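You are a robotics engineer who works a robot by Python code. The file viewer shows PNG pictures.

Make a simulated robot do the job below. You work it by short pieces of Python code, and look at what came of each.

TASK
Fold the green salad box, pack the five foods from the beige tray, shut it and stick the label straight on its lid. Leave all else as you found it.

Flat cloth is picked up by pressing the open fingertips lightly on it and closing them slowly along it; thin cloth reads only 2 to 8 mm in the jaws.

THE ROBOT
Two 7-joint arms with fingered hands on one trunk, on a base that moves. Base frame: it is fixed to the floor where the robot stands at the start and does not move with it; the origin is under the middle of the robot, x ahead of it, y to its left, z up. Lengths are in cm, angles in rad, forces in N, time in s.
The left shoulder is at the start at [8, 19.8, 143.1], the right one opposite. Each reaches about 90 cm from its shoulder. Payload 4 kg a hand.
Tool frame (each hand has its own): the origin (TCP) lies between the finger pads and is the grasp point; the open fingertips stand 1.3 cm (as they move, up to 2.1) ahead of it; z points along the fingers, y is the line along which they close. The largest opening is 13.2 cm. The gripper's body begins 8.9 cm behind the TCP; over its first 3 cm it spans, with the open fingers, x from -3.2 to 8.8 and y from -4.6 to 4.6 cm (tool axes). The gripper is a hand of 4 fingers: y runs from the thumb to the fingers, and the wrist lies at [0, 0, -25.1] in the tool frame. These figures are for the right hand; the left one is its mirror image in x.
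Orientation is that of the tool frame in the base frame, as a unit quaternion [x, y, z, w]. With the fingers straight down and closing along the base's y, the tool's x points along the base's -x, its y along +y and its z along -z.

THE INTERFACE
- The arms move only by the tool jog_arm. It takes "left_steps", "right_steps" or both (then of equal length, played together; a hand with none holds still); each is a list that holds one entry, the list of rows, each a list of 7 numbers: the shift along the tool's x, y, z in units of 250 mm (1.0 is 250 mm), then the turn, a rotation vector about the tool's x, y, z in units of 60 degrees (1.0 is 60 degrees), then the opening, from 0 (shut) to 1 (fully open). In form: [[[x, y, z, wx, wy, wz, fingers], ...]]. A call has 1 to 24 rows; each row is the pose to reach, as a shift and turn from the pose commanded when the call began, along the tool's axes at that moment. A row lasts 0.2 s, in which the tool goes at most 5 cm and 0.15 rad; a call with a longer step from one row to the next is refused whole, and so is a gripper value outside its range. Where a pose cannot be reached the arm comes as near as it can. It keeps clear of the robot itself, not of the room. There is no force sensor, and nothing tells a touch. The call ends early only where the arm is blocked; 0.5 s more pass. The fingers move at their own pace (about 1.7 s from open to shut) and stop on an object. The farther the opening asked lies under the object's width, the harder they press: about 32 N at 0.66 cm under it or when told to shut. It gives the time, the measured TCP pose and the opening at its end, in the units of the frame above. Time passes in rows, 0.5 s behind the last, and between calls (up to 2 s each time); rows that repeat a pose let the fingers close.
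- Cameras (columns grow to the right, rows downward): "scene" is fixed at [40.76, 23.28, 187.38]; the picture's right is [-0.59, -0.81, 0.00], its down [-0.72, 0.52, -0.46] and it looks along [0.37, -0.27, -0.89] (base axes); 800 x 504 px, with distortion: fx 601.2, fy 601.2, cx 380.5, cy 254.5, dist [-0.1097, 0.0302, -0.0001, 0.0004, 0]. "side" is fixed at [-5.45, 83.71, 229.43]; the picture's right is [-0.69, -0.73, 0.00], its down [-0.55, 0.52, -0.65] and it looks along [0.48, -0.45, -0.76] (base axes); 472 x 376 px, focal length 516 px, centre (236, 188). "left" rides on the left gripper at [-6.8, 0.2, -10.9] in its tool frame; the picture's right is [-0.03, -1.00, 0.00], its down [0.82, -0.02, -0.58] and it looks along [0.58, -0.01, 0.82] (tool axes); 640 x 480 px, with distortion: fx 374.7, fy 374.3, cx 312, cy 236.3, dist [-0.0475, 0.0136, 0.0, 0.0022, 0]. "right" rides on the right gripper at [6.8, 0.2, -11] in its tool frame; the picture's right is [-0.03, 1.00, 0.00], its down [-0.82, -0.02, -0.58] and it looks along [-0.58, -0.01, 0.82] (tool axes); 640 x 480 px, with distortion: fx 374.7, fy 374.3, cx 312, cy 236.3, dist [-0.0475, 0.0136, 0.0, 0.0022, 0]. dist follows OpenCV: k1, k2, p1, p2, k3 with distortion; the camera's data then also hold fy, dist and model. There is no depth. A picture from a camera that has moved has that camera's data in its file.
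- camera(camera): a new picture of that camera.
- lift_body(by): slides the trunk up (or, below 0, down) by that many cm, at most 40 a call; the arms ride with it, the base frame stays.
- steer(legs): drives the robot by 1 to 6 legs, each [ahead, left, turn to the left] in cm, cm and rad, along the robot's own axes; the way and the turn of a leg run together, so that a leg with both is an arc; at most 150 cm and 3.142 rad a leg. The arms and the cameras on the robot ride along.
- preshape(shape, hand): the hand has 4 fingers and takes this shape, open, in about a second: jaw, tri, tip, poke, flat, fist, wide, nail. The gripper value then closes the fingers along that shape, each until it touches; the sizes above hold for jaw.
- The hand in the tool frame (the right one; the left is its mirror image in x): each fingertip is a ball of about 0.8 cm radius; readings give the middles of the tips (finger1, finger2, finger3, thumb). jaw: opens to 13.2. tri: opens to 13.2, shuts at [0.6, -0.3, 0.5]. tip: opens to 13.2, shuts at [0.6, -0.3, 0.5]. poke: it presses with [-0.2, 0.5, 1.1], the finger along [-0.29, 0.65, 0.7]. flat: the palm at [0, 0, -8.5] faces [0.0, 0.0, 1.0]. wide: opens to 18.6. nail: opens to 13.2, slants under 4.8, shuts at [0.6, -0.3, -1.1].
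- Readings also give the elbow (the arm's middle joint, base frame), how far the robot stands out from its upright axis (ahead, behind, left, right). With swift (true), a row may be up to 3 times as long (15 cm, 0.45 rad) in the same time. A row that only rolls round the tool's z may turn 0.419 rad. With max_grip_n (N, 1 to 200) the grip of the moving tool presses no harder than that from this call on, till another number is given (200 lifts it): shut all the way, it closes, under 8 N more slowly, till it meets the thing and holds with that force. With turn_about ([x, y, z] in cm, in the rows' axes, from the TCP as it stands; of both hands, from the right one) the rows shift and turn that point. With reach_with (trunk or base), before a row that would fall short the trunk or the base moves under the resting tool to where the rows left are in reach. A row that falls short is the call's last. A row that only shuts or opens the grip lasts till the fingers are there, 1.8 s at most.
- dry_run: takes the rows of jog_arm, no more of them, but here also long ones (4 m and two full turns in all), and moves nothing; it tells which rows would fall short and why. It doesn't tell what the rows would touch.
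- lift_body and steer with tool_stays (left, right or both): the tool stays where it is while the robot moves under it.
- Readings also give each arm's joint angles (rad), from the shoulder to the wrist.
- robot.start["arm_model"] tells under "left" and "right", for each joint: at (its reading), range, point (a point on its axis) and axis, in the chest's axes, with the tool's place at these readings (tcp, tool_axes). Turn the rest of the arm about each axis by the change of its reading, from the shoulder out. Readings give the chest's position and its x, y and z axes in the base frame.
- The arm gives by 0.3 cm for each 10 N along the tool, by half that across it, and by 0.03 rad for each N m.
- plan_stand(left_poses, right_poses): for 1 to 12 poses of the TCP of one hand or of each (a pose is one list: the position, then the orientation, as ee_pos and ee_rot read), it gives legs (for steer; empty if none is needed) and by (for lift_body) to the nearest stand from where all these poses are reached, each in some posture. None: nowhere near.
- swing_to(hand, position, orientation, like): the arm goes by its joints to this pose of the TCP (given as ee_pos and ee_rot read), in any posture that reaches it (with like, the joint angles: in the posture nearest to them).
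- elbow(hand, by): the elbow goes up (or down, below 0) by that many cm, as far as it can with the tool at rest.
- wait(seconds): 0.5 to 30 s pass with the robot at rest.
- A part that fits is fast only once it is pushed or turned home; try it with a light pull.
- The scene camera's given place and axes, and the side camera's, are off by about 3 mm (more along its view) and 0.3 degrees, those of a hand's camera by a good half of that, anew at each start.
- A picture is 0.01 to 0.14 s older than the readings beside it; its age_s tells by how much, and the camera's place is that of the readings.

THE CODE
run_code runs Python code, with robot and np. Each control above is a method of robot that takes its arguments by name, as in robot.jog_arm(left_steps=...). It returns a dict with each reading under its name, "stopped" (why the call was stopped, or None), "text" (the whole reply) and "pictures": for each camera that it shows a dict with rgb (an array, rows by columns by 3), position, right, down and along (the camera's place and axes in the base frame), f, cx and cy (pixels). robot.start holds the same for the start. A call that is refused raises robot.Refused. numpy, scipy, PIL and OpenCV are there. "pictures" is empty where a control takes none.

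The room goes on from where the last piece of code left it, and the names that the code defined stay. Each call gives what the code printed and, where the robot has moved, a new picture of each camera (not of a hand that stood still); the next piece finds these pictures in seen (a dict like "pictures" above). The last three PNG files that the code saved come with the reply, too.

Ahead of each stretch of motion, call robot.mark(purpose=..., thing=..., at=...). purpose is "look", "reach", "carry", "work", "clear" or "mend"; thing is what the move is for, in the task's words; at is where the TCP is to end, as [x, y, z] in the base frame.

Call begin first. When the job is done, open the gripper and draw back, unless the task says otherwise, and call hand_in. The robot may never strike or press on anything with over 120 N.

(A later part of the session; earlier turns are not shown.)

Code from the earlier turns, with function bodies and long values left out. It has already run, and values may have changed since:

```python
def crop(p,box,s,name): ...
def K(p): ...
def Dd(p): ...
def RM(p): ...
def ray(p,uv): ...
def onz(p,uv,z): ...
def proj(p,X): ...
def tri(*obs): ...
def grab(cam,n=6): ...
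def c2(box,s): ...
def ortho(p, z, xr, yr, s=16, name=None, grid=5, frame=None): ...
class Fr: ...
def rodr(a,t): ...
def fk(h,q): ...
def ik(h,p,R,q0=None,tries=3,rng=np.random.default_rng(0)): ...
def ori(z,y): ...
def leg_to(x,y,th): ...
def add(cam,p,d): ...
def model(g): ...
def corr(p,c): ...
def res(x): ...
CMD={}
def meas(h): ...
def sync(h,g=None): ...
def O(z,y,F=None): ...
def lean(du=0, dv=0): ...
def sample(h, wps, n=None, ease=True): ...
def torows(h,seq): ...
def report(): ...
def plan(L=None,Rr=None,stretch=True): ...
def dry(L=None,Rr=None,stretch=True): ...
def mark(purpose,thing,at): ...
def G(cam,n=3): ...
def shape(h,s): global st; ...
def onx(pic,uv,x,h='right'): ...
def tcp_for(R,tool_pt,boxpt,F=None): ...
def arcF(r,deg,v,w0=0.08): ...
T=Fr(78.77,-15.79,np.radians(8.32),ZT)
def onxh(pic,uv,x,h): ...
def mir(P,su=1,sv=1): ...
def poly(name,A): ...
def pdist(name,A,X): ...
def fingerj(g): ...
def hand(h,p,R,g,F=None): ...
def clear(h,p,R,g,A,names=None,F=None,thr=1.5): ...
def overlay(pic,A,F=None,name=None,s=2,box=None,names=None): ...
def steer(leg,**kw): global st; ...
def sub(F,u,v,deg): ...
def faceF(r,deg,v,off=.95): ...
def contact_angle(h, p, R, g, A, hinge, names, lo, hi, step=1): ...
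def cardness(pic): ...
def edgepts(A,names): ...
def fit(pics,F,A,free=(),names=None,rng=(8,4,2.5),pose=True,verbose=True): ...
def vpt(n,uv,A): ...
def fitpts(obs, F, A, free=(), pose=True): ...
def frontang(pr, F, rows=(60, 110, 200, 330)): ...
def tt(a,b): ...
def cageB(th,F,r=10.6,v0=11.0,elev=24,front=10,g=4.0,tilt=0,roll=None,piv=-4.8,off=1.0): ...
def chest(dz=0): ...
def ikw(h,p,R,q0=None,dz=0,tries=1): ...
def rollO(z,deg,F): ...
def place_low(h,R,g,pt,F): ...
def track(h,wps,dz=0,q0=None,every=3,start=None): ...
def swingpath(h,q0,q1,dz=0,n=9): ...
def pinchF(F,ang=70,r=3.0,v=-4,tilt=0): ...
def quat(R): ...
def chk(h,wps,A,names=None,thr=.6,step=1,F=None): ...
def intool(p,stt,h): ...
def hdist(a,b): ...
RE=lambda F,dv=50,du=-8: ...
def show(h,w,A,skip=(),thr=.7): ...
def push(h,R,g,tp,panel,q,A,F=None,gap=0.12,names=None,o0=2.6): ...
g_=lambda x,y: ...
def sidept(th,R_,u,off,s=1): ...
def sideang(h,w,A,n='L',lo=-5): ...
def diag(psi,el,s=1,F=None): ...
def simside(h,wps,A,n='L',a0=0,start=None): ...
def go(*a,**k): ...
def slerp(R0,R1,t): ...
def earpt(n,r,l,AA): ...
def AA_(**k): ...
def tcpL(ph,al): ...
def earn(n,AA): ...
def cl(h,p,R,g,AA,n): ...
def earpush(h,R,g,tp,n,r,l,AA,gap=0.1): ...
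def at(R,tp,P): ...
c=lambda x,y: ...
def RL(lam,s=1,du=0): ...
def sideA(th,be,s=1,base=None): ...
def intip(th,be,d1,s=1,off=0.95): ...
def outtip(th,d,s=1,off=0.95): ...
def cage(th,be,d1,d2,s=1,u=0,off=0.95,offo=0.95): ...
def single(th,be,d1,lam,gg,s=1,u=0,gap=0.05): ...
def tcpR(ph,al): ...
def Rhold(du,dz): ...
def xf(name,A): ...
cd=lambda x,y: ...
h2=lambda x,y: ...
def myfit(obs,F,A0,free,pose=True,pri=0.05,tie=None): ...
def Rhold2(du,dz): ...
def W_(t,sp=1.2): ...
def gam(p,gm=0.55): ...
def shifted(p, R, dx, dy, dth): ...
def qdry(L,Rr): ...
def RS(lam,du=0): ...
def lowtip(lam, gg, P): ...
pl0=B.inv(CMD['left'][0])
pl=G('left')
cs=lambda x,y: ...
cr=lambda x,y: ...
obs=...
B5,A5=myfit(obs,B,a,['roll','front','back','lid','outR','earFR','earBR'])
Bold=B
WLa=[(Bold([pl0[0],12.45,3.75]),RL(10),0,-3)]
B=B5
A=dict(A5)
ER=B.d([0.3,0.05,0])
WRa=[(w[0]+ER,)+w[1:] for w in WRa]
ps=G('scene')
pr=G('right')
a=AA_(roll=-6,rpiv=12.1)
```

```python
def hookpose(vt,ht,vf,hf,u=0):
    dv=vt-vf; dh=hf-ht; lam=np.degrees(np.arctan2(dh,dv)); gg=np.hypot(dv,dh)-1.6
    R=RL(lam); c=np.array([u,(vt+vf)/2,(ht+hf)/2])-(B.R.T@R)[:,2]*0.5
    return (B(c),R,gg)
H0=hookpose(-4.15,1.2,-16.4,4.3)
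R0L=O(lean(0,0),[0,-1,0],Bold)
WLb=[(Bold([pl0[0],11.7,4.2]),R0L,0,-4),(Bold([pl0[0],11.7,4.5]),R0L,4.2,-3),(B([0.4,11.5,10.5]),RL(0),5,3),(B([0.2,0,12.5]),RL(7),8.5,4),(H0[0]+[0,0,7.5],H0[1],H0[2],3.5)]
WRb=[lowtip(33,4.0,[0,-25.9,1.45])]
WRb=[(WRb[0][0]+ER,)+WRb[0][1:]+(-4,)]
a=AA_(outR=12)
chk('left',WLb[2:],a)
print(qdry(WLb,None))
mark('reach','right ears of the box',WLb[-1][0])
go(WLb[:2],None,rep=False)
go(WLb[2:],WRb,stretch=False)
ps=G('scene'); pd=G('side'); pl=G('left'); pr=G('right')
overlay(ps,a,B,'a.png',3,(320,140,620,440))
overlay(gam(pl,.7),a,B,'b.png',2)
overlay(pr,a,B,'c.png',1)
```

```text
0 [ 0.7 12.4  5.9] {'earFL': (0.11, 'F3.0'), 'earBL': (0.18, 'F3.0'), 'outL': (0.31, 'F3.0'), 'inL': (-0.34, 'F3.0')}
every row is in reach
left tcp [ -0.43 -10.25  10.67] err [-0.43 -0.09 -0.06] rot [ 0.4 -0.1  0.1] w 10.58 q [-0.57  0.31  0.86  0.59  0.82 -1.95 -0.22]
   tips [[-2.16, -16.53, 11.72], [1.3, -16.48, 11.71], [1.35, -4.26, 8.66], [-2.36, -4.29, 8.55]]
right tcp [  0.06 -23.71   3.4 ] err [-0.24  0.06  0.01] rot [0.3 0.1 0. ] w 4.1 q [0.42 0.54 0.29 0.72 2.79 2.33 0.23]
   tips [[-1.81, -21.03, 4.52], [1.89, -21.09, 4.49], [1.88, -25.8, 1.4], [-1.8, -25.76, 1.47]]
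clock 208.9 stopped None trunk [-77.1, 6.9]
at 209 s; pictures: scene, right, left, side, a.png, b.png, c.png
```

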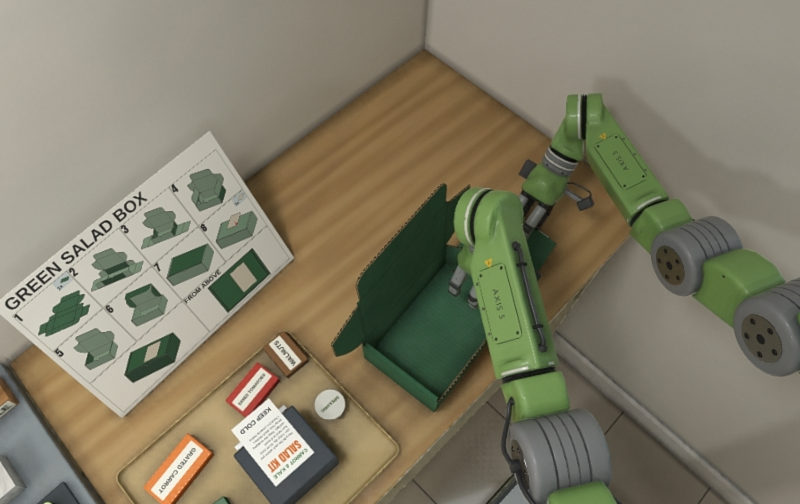

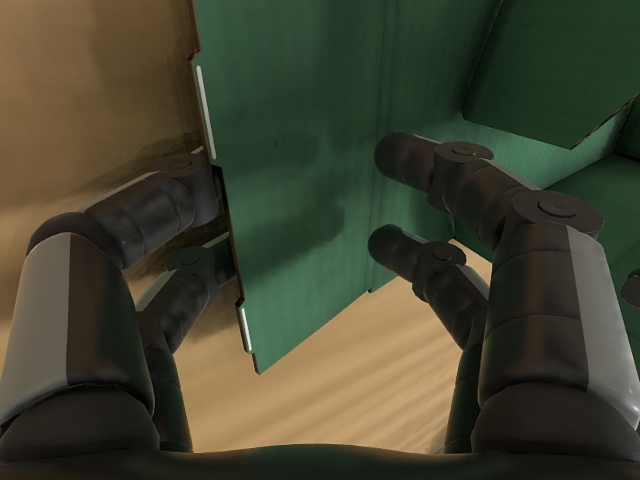

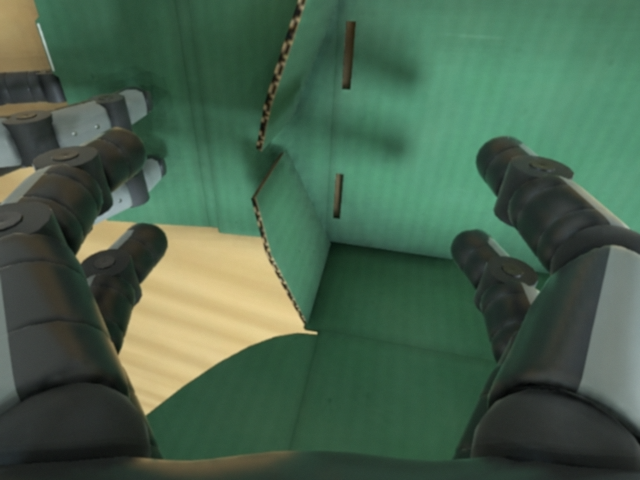

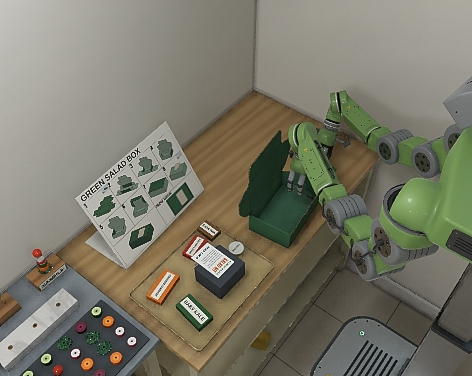

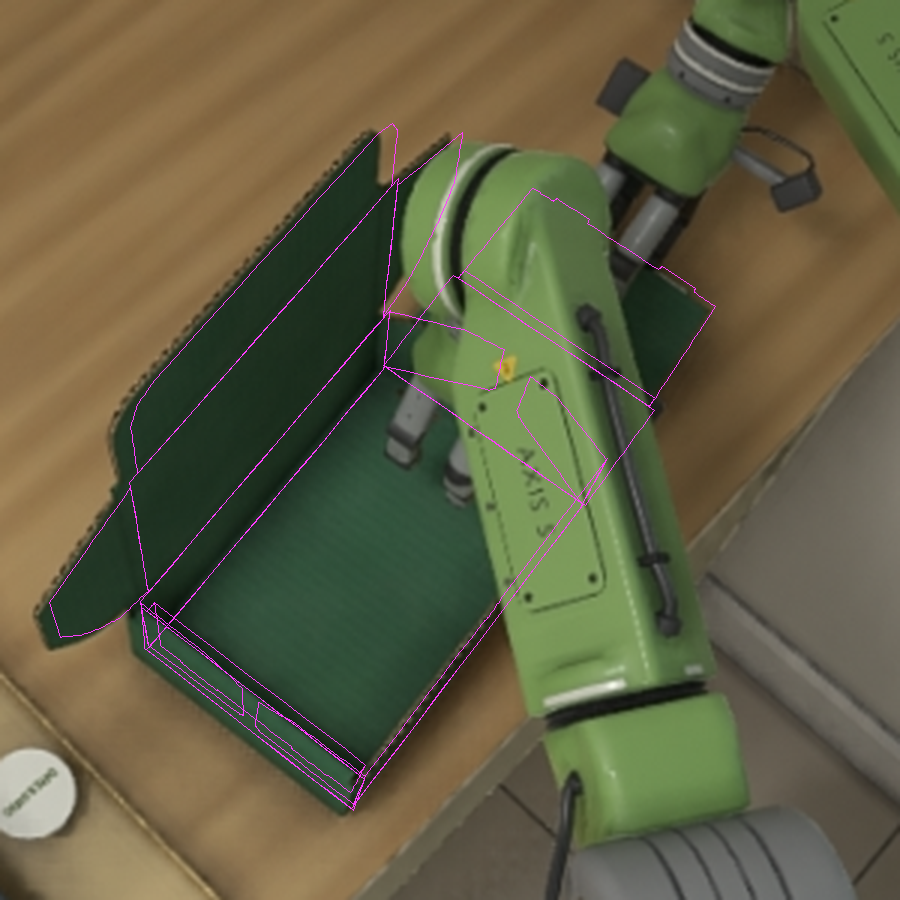

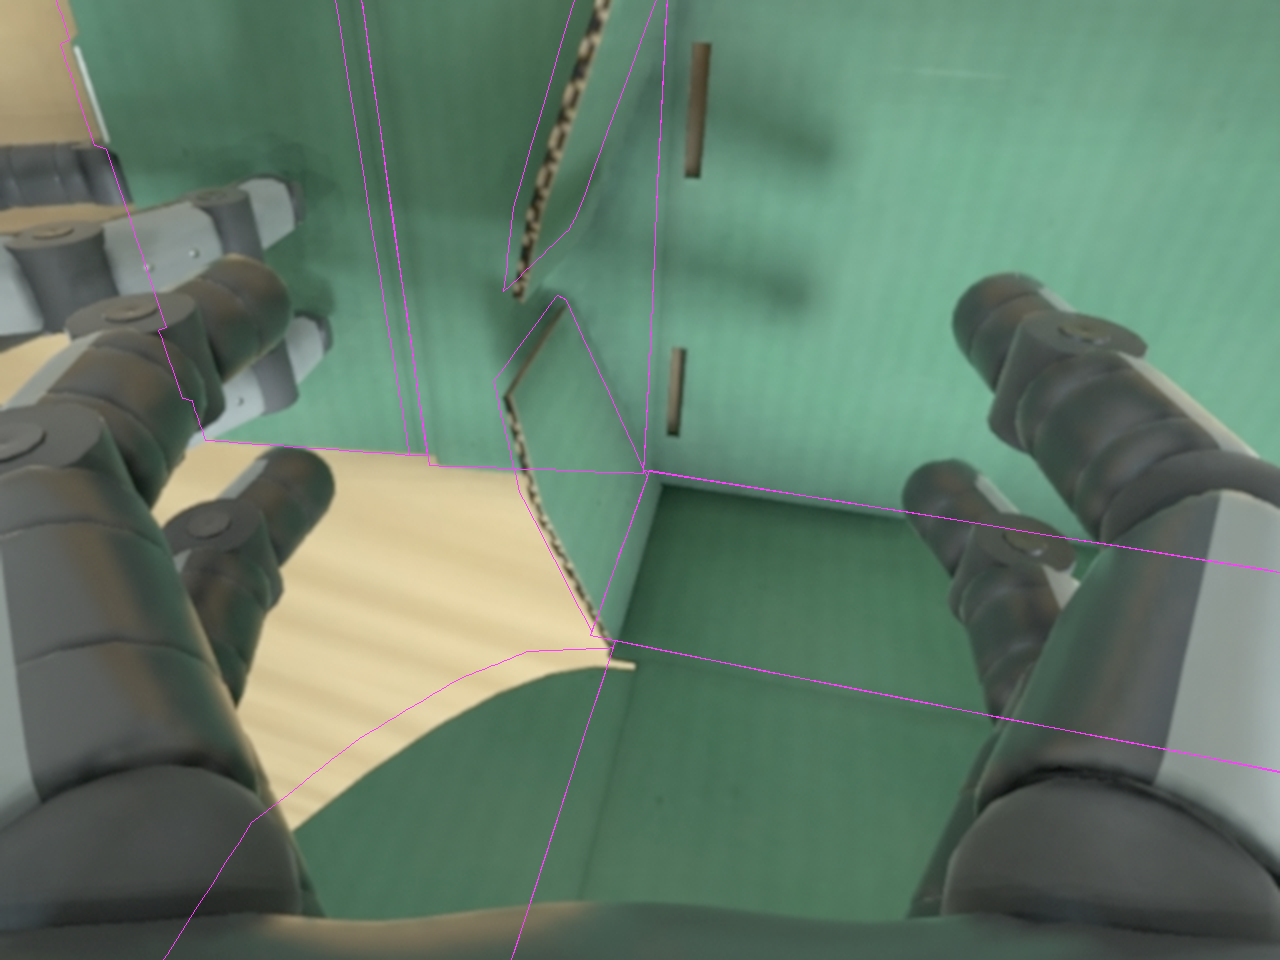

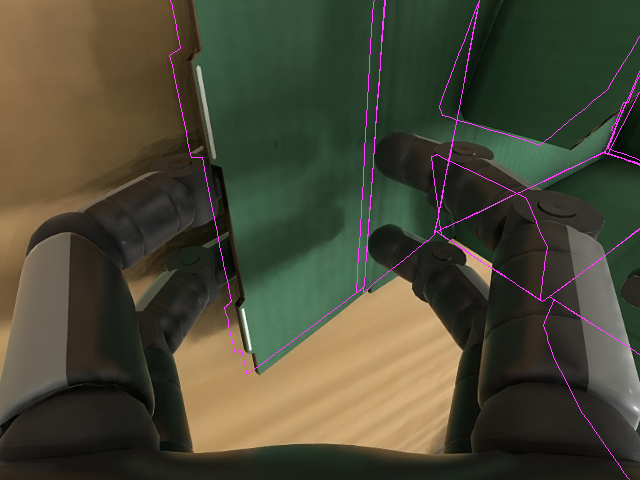

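```python
s3=lambda x,y:(320+x/3-.33,140+y/3-.33)
obs=[(pl,'base',(-5.7,-11.3),h2(702,43)),(pl,'base',(-2.5,-11.3),h2(692,178)),(pl,'base',(2.5,-11.3),h2(679,349)),(pl,'base',(5.7,-11.3),h2(673,436)),(pl,'earFR',(-13.3,-18.95),h2(519,298)),(pl,'earBR',(13.3,-18.95),h2(508,397)),(pl,'outR',(7.7,-19.55),h2(438,465)),(pl,'back',(15.05,-11.5),h2(613,655)),
(pr,'inR',(7.15,-27.45),(259,374)),(pr,'outR',(7.7,-19.55),(370,292)),(pr,'earFR',(-13.3,-18.95),(571,148)),
(ps,'base',(-7.7,12.1),s3(343,815)),(ps,'base',(7.7,12.1),s3(133,652)),(ps,'inR',(-7.15,-27.45),s3(716,310)),(ps,'dustR',(27,-17.55),s3(450,134)),(ps,'dustL',(22,17.55),s3(50,648))]
a['roll']=-1
B5,A5=myfit(obs,B,a,['roll','front','back','lid','outR','earFR','earBR'])
overlay(gam(pl,.7),A5,B5,'b.png',1)
print(np.round(B5.inv(meas('left')[0]),2),np.round(B5.inv(meas('right')[0]),2))
```

```text
[ 0.08  0.4  -0.09] {'roll': np.float64(-1.3), 'front': np.float64(87.0), 'back': np.float64(87.3), 'lid': np.float64(-0.6), 'outR': np.float64(9.0), 'earFR': np.float64(70.8), 'earBR': np.float64(67.2)}
[ 0.6 -0.1  0.5  0.   0.5  0.1  0.3  0.5 -0.1  0.7 -0.1 -0.4 -0.9  1.6  0.4  0.1 -1.4  0.   0.5  0.2 -0.2 -1.3  0.8  0.1  1.4  0.1 -0.8 -0.2  1.  -0.3 -0.5
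 -0.8]
[ -0.5  -10.65  10.67] [  0.01 -24.11   3.4 ]
at 209 s; pictures: b.png
```

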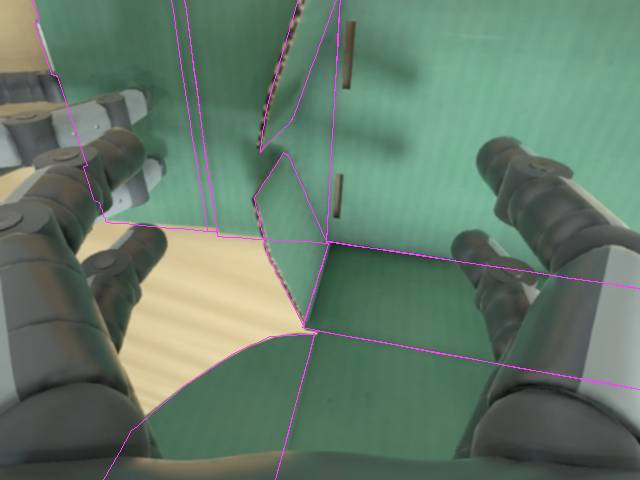

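```python
B=B5; A=dict(A5); A.update(roll=0,outR=11)
EL=B.d([0.38,0.05,0])
H0=hookpose(-4.15,1.15,-16.5,4.3)
print(clear('left',*H0,A))
def dn(w,dz,sp): return (w[0]+EL-np.array([0,0,dz]),w[1],w[2],sp)
H1=hookpose(-4.15,1.2,-13.5,4.3); H2=hookpose(-4.15,1.25,-10.4,4.2)
a=AA_(earFR=112,earBR=112); print(clear('left',*H2,a),H2[2])
WLc=[dn(H0,-2,2.5),dn(H0,0.6,-2),dn(H1,0.7,-3),dn(H2,0.8,-3)]
mark('work','right ears of the box',WLc[-1][0])
go(WLc,None)
ps=G('scene'); pd=G('side'); pl=G('left'); pr=G('right')
overlay(gam(pl,.7),a,B,'b.png',2)
overlay(pr,a,B,'c.png',1)
```

```text
{'base': (0.15, 'T3.0'), 'earFR': (0.69, 'F1.6'), 'earBR': (0.38, 'F1.8')}
{'base': (0.25, 'T3.0'), 'earFR': (0.02, 'F1.8'), 'earBR': (0.01, 'F1.8')} 5.311222757226105
left tcp [ 0.39 -6.87  2.99] err [0.01 0.14 0.61] rot [ 0.9 -0.3  0.1] w 5.42 q [-0.43  0.16  0.74  0.72  0.87 -1.68 -0.53]
   tips [[-1.47, -10.26, 3.97], [2.19, -10.67, 4.05], [2.15, -4.11, 1.23], [-1.48, -4.08, 1.39]]
right tcp [ -0.03 -24.15   3.52] err [-0.28  0.02  0.13] rot [ 0.3 -0.  -0. ] w 3.92 q [0.42 0.54 0.28 0.72 2.79 2.32 0.23]
   tips [[-1.9, -21.48, 4.63], [1.8, -21.53, 4.62], [1.79, -26.24, 1.53], [-1.8, -26.14, 1.52]]
clock 211.6 stopped None trunk [-77.1, 6.9]
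at 213 s; pictures: scene, left, side, b.png, c.png
```

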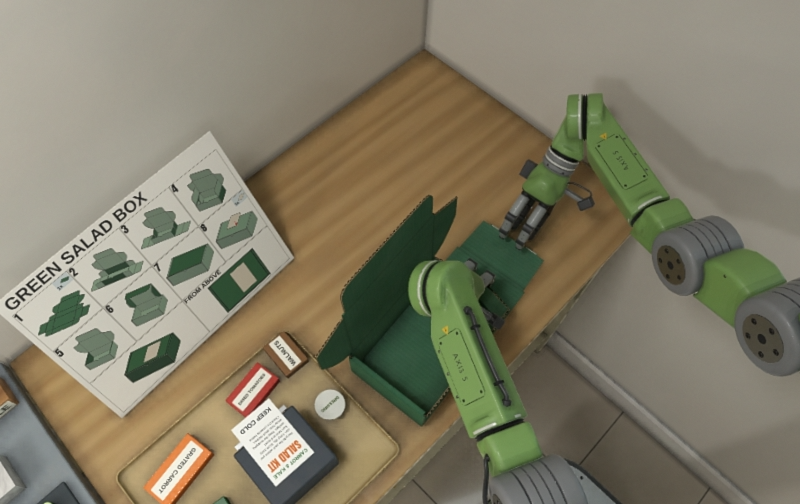

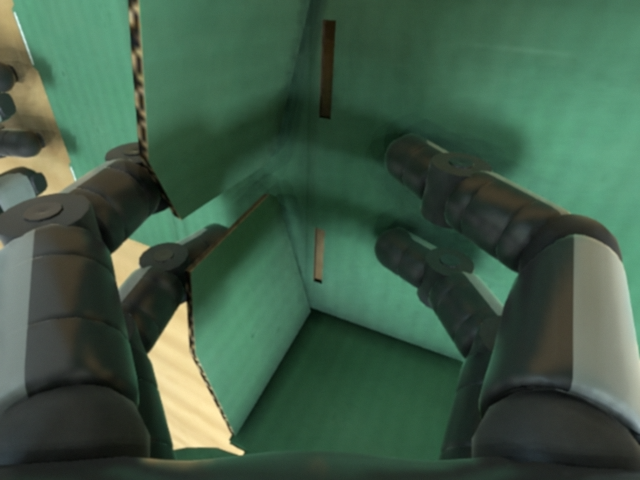

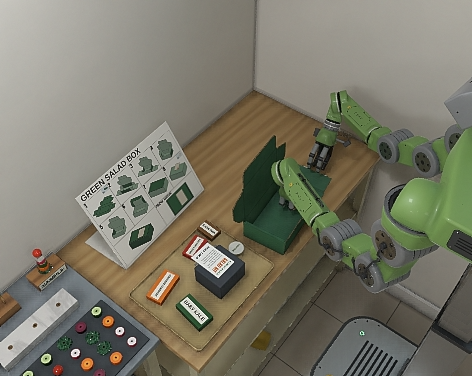

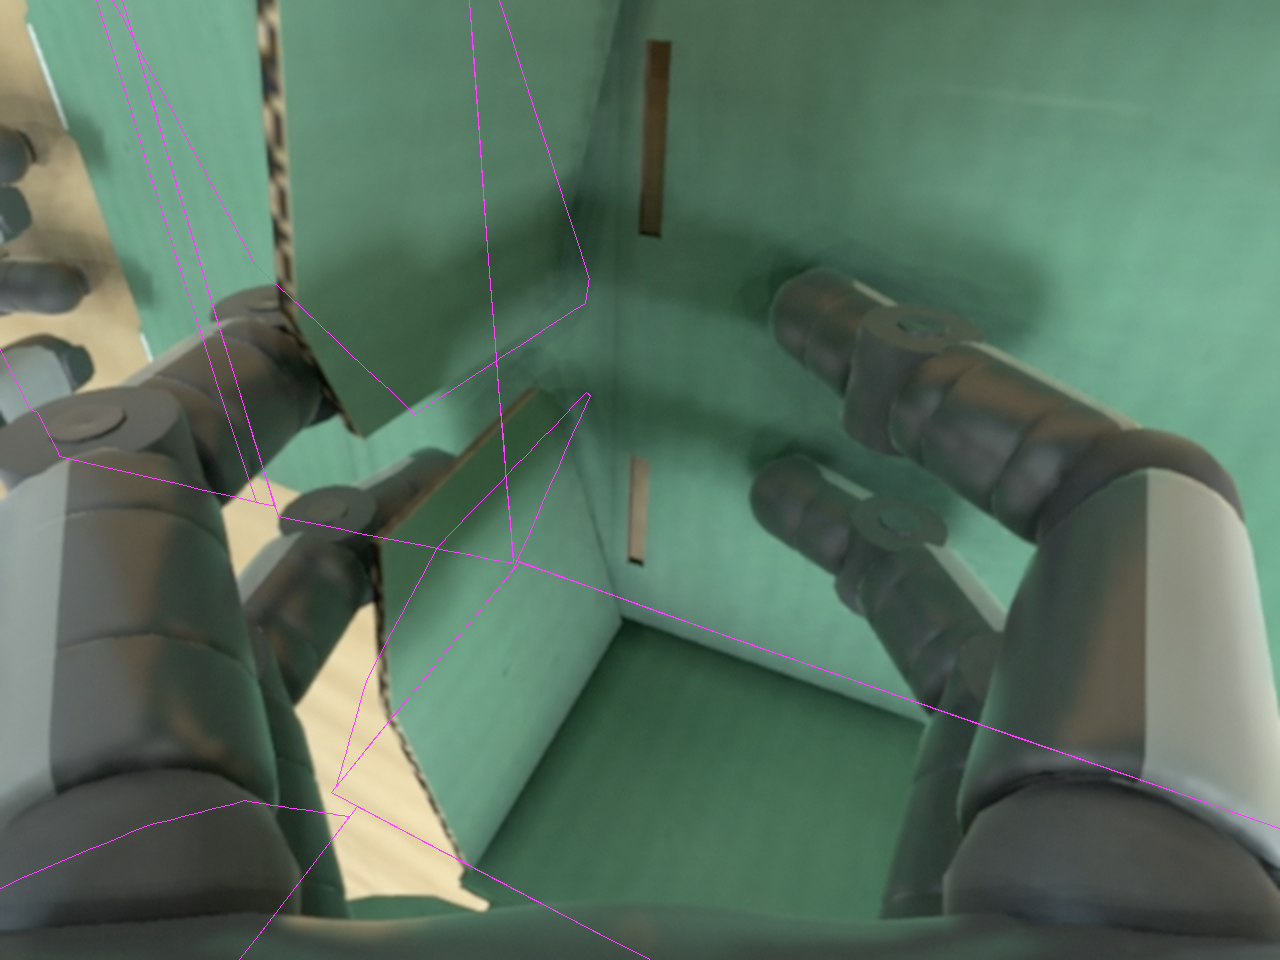

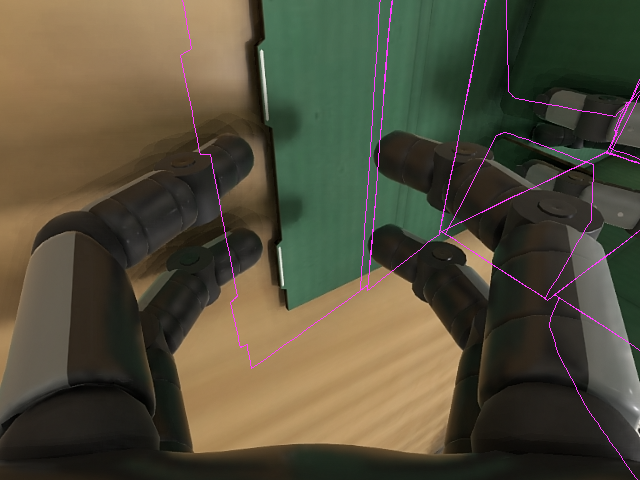

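```python
obs=[(pl,'base',(-5.7,-11.3),h2(659,41)),(pl,'base',(-2.5,-11.3),h2(650,237)),(pl,'base',(2.5,-11.3),h2(640,458)),(pl,'base',(5.7,-11.3),h2(636,564)),(pl,'earFR',(-13.3,-18.95),h2(360,434)),(pl,'earBR',(13.3,-18.95),h2(380,540)),(pl,'earBR',(8.3,-18.95),h2(532,390)),(pl,'back',(15.05,-11.5),h2(464,880)),
(pr,'inR',(7.15,-27.45),(289,311)),
(ps,'base',(-7.7,12.1),(421,425)),(ps,'inR',(-7.15,-27.45),(543,260)),(ps,'inR',(7.15,-27.45),(483,222)),(ps,'dustR',(27,-17.55),(456,197))]
B5,A5=myfit(obs,sub(B,0,3,0),AA_(outR=0,earFR=82,earBR=82),['front','back','lid','outR','earFR','earBR'])
overlay(gam(pl,.7),A5,B5,'b.png',1); overlay(ps,A5,B5,'a.png',3,(300,160,600,440)); overlay(pr,A5,B5,'c.png',1)
B=B5; A=A5; report(); print(T.inv(B([0,0,0])),np.degrees(np.arctan2(B.R[1,0],B.R[0,0]))-8.32)
```

```text
[0.43 0.16 0.01] {'front': np.float64(90.1), 'back': np.float64(86.2), 'lid': np.float64(-0.7), 'outR': np.float64(0.6), 'earFR': np.float64(74.0), 'earBR': np.float64(77.1)}
[ 1.1  0.1  1.  -0.1  1.   0.   0.8 -0.  -0.   0.1 -0.3  0.1  0.3 -0.3  1.2 -0.1 -3.4 -0.2  0.6 -0.7  0.7 -0.4 -0.2 -2.8  0.7 -2.5]
left tcp [ -0.04 -10.03   2.99] err [0.01 0.14 0.61] rot [ 0.9 -0.3  0.1] w 5.42 q [-0.43  0.16  0.74  0.72  0.87 -1.68 -0.53]
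   tips [[-1.9, -13.42, 3.97], [1.76, -13.83, 4.05], [1.72, -7.27, 1.23], [-1.92, -7.24, 1.39]]
right tcp [ -0.47 -27.31   3.52] err [-0.28  0.02  0.13] rot [ 0.3 -0.  -0. ] w 3.92 q [0.42 0.54 0.28 0.72 2.79 2.32 0.23]
   tips [[-2.34, -24.64, 4.63], [1.36, -24.69, 4.62], [1.36, -29.4, 1.53], [-2.23, -29.3, 1.52]]
clock 211.6 stopped None trunk [-77.1, 6.9]
[-12.769  14.31    0.   ] 6.609755311736798
at 213 s; pictures: b.png, a.png, c.png
```

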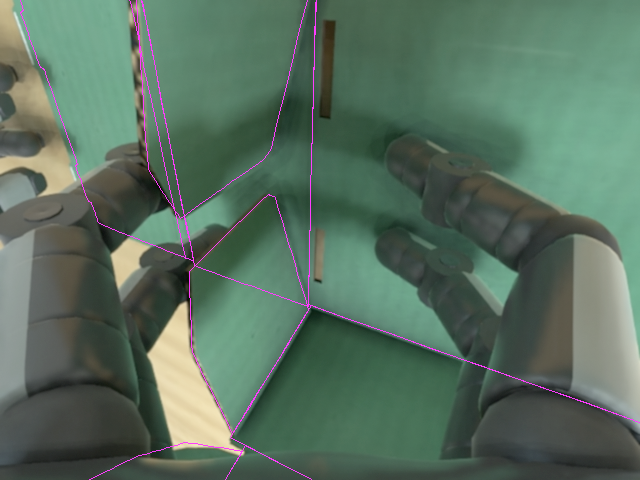

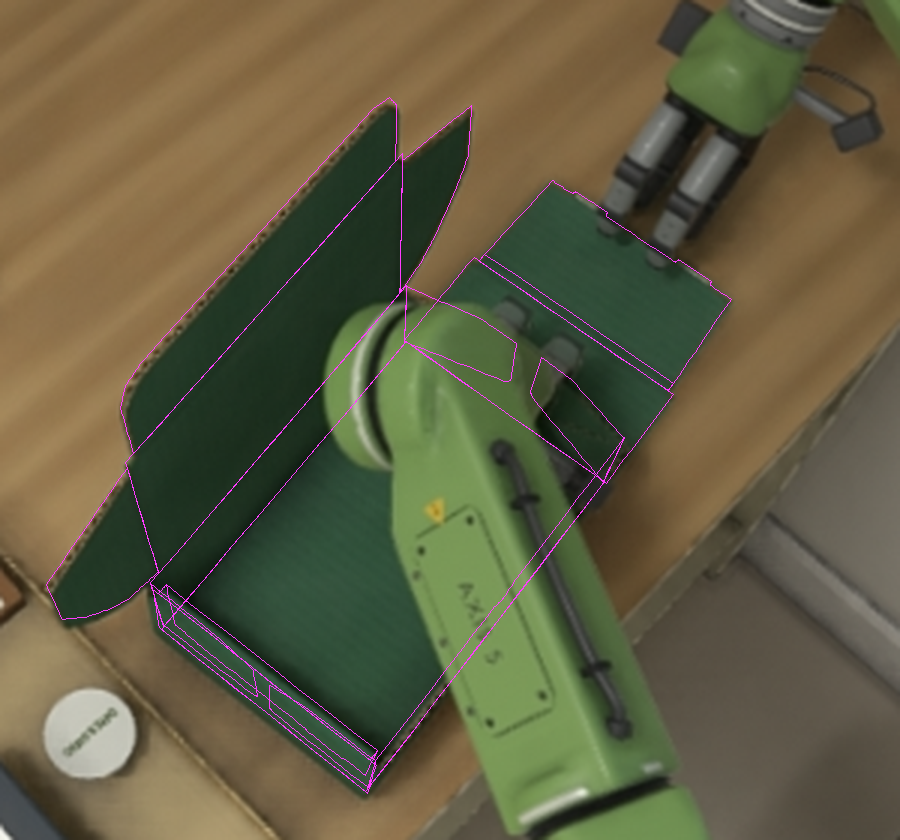

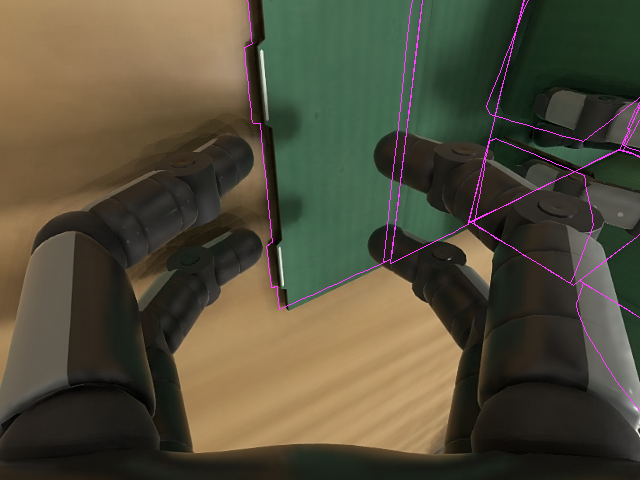

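```python
B=sub(B,0.05,0.15,0)
ER=B.d([0.25,0,-0.1]); EL=B.d([0.1,-0.1,-0.2])
def er(w,sp): return (w[0]+ER,w[1],w[2],sp)
WRa=[er(lowtip(33,4,[0,-27.8,2.2]),-1),er(lowtip(33,4,[0,-25.6,2.0]),-1),er(lowtip(33,4,[0,-25.3,0.65]),-2)]
mark('mend','right side panel of the box',WRa[-1][0])
go(None,WRa,rep=False)
WLd=[(B([0,-10.2,3.3])+EL,RL(23),1.3,-3),(B([0,-9.3,2.8])+EL,RL(20),1.3,-3)]
mark('mend','right ears of the box',WLd[-1][0])
go(WLd,None,rep=False)
go([(WLd[-1][0],RL(20),0,-1)],None,max_grip_n=15)
pl=G('left'); pr=G('right')
a=AA_(earFR=113,earBR=113,front=87,back=87)
overlay(gam(pl,.7),a,B,'b.png',2)
overlay(pr,a,B,'c.png',1)
```

```text
left tcp [-0.08 -9.34  3.03] err [-0.18  0.06  0.43] rot [ 0.2 -0.2  0. ] w 5.31 q [-0.45  0.19  0.74  0.69  0.82 -1.72 -0.48]
   tips [[-1.94, -12.8, 3.73], [1.71, -12.8, 3.78], [1.74, -6.2, 1.41], [-1.82, -6.27, 1.41]]
right tcp [  0.19 -22.95   3.14] err [-0.06  0.27  0.65] rot [0.4 0.1 0.1] w 4.01 q [0.34 0.47 0.3  0.8  2.83 2.3  0.34]
   tips [[-1.68, -20.28, 4.26], [2.02, -20.33, 4.24], [2.04, -24.96, 1.2], [-1.62, -24.97, 1.17]]
clock 221.0 stopped None trunk [-77.1, 6.9]
at 221 s; pictures: scene, right, left, side, b.png, c.png
```

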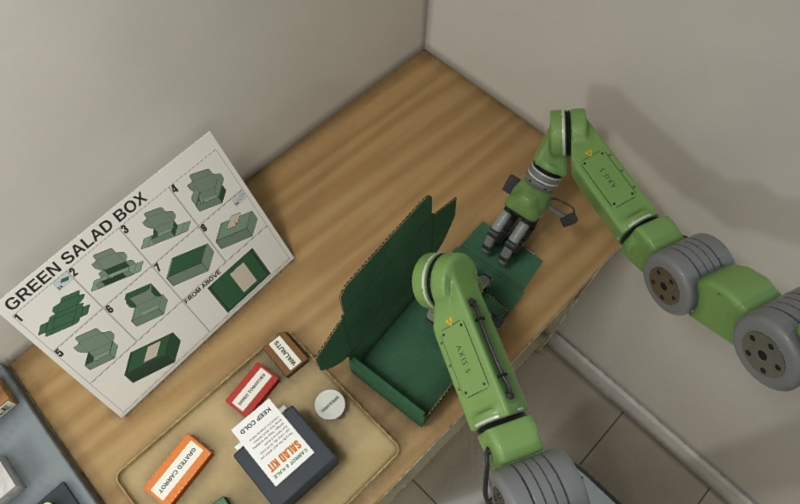

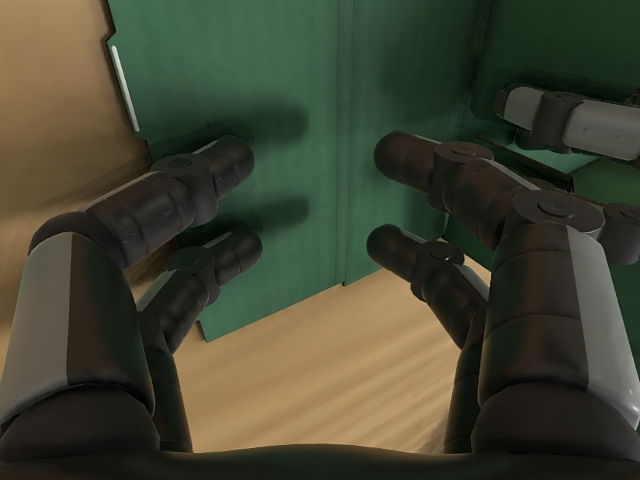

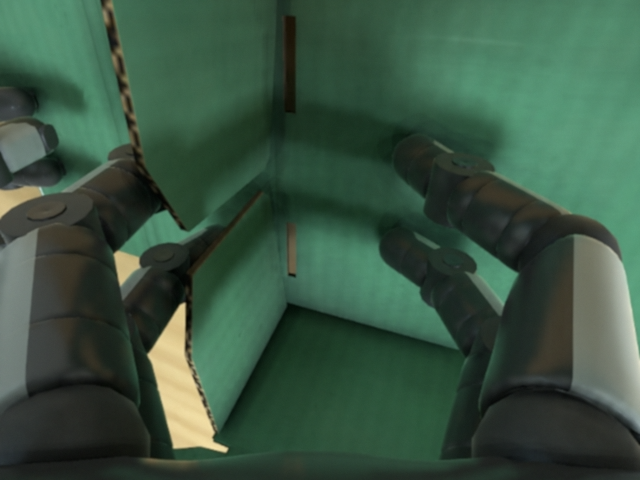

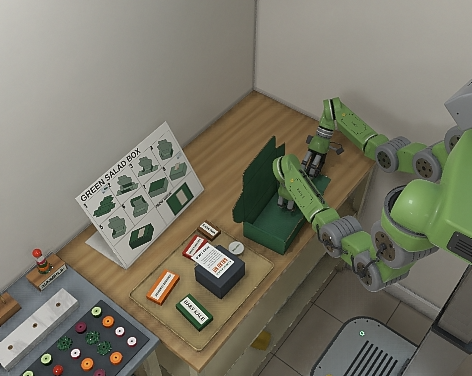

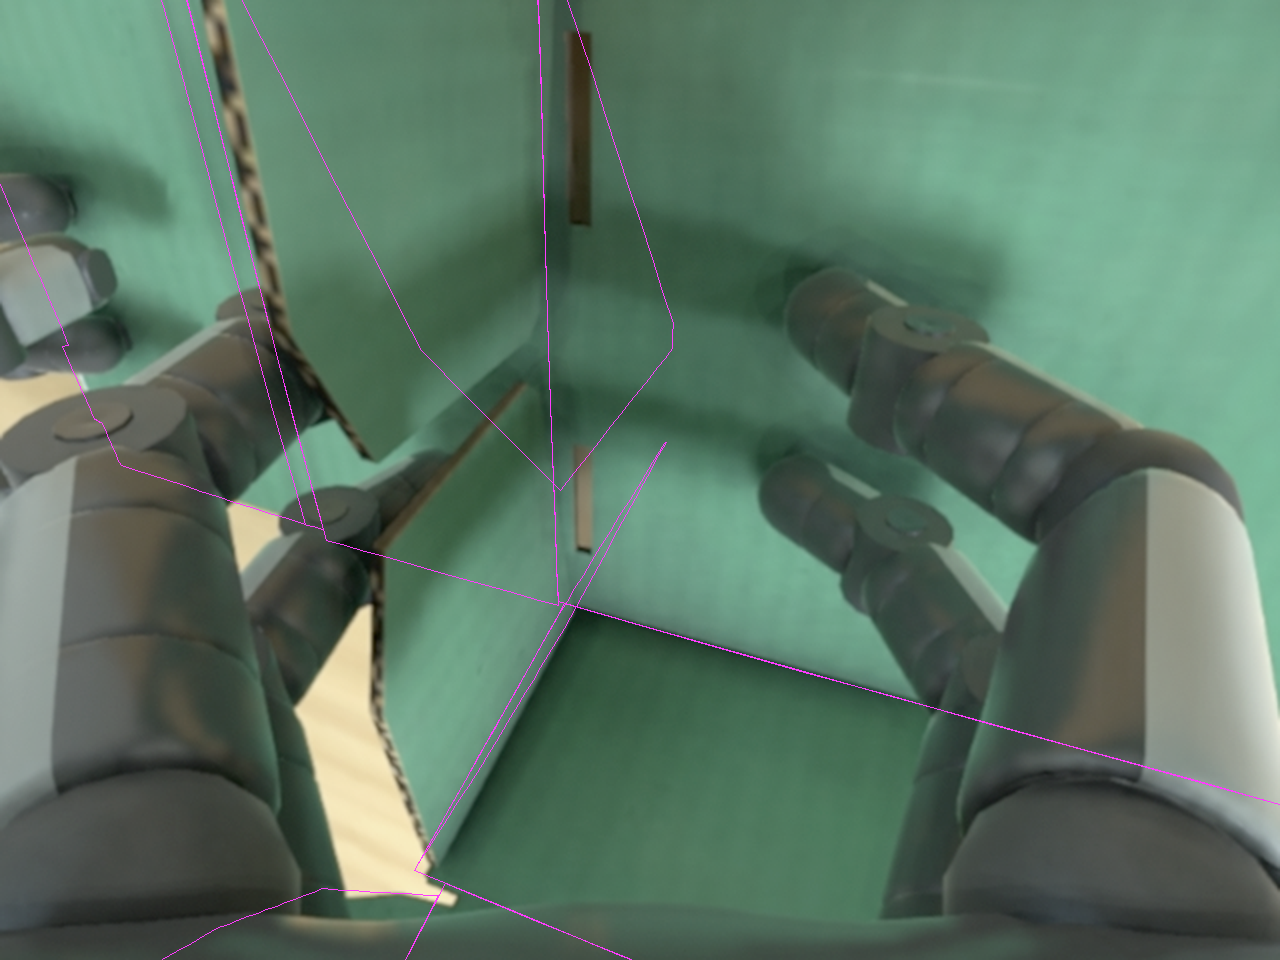

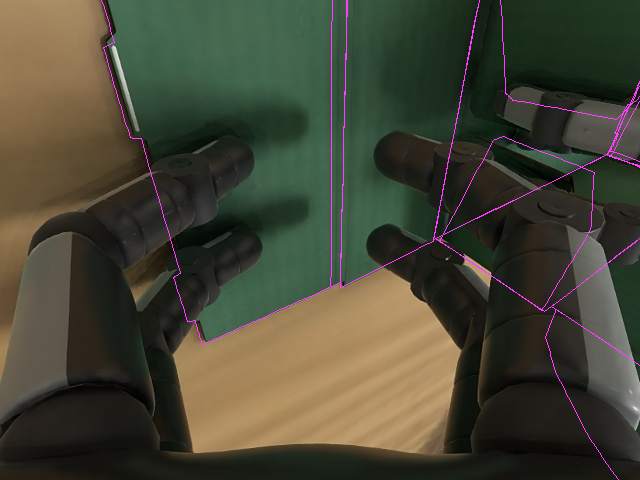

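```python
WLd=[(B([0,-9.3,3.7])+EL,RL(3),0,-3),(B([0,-9.3,3.4])+EL,RL(3),0,-3)]
mark('mend','right ears of the box',WLd[-1][0])
go(WLd,None)
pl=G('left'); pr=G('right')
overlay(gam(pl,.7),a,B,'b.png',2)
overlay(pr,a,B,'c.png',1)
```

```text
left tcp [-0.14 -9.51  3.37] err [-0.24 -0.11  0.17] rot [ 0.2 -0.4 -0.2] w 5.34 q [-0.56  0.41  0.66  0.5   0.63 -1.86 -0.29]
   tips [[-2.01, -13.02, 3.03], [1.64, -13.05, 3.09], [1.7, -6.06, 2.64], [-1.89, -5.99, 2.67]]
right tcp [  0.18 -23.05   3.15] err [-0.07  0.17  0.66] rot [0.4 0.1 0.1] w 4.01 q [0.34 0.47 0.3  0.8  2.83 2.3  0.33]
   tips [[-1.69, -20.38, 4.27], [2.01, -20.44, 4.25], [2.03, -25.07, 1.21], [-1.63, -25.07, 1.18]]
clock 223.1 stopped None trunk [-77.1, 6.9]
at 226 s; pictures: scene, left, side, b.png, c.png
```

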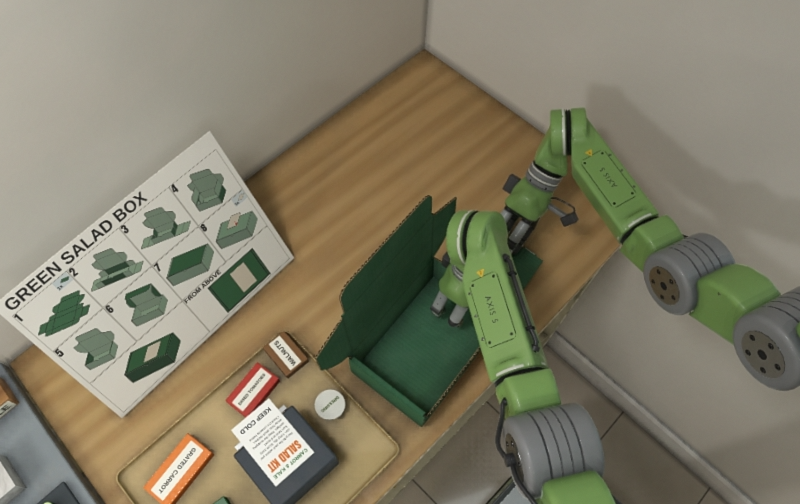

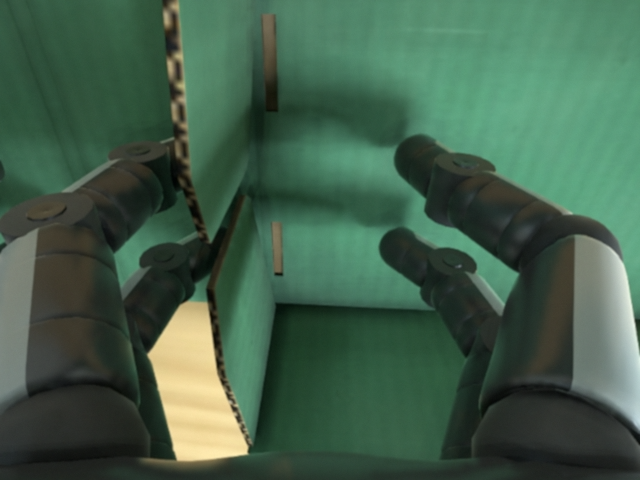

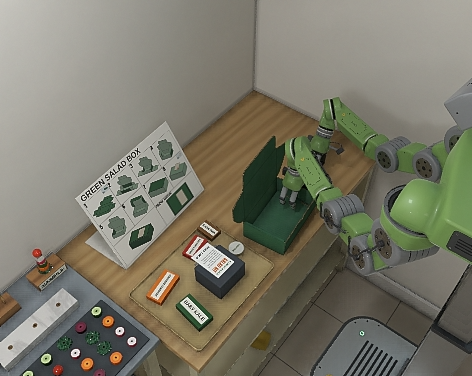

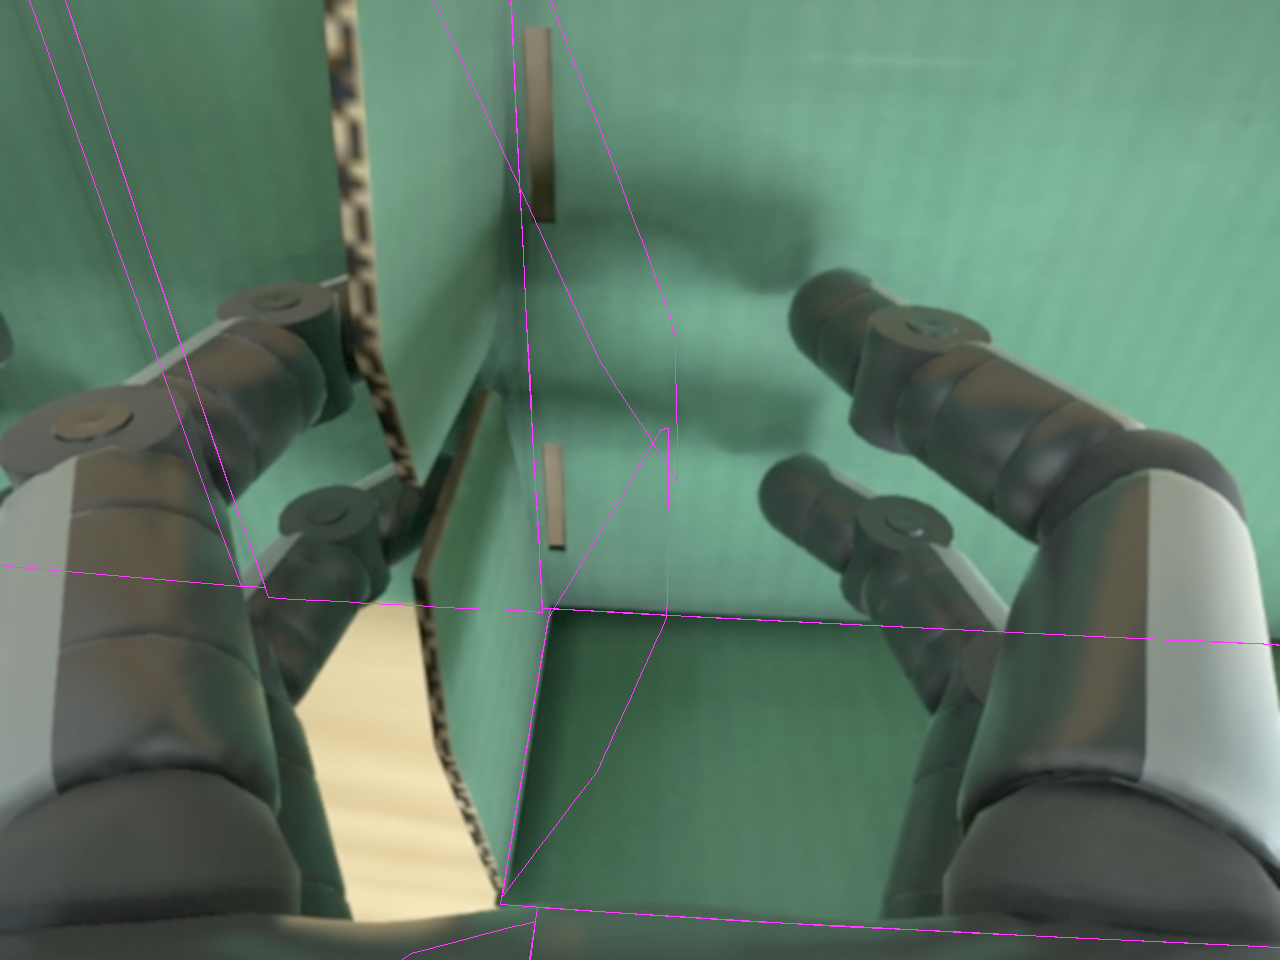

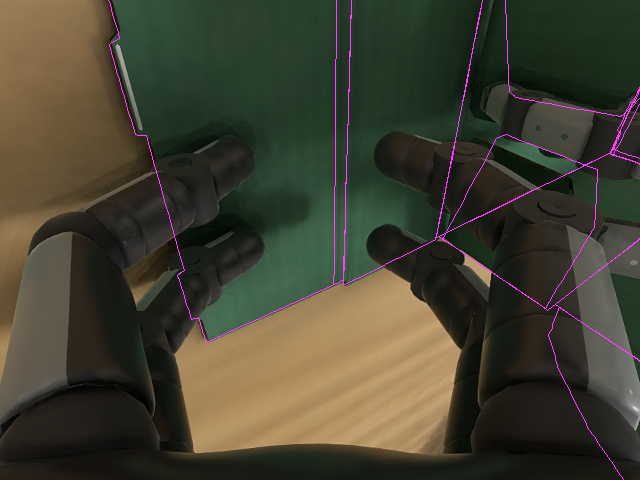

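```python
p_=CMD['left'][0]; R_=CMD['left'][1]
go([(p_,R_,6.3,-1),(p_,R_,0,-1)],None,max_grip_n=15)
pl=G('left'); pr=G('right')
overlay(gam(pl,.7),a,B,'b.png',2)
```

```text
left tcp [-0.11 -9.65  3.44] err [-0.21 -0.25  0.24] rot [ 0.1 -0.2  0. ] w 0.16 q [-0.56  0.41  0.66  0.5   0.63 -1.86 -0.29]
   tips [[-1.86, -10.68, 2.94], [1.64, -11.03, 3.24], [1.69, -9.7, 3.3], [-1.92, -9.4, 2.94]]
right tcp [  0.24 -23.27   3.13] err [-0.01 -0.04  0.64] rot [ 0.   0.  -0.1] w 3.9 q [0.34 0.47 0.31 0.8  2.83 2.3  0.33]
   tips [[-1.63, -20.58, 4.23], [2.07, -20.65, 4.21], [2.09, -25.3, 1.2], [-1.69, -25.25, 1.25]]
clock 231.2 stopped None trunk [-77.1, 6.9]
at 231 s; pictures: scene, left, side, b.png
```

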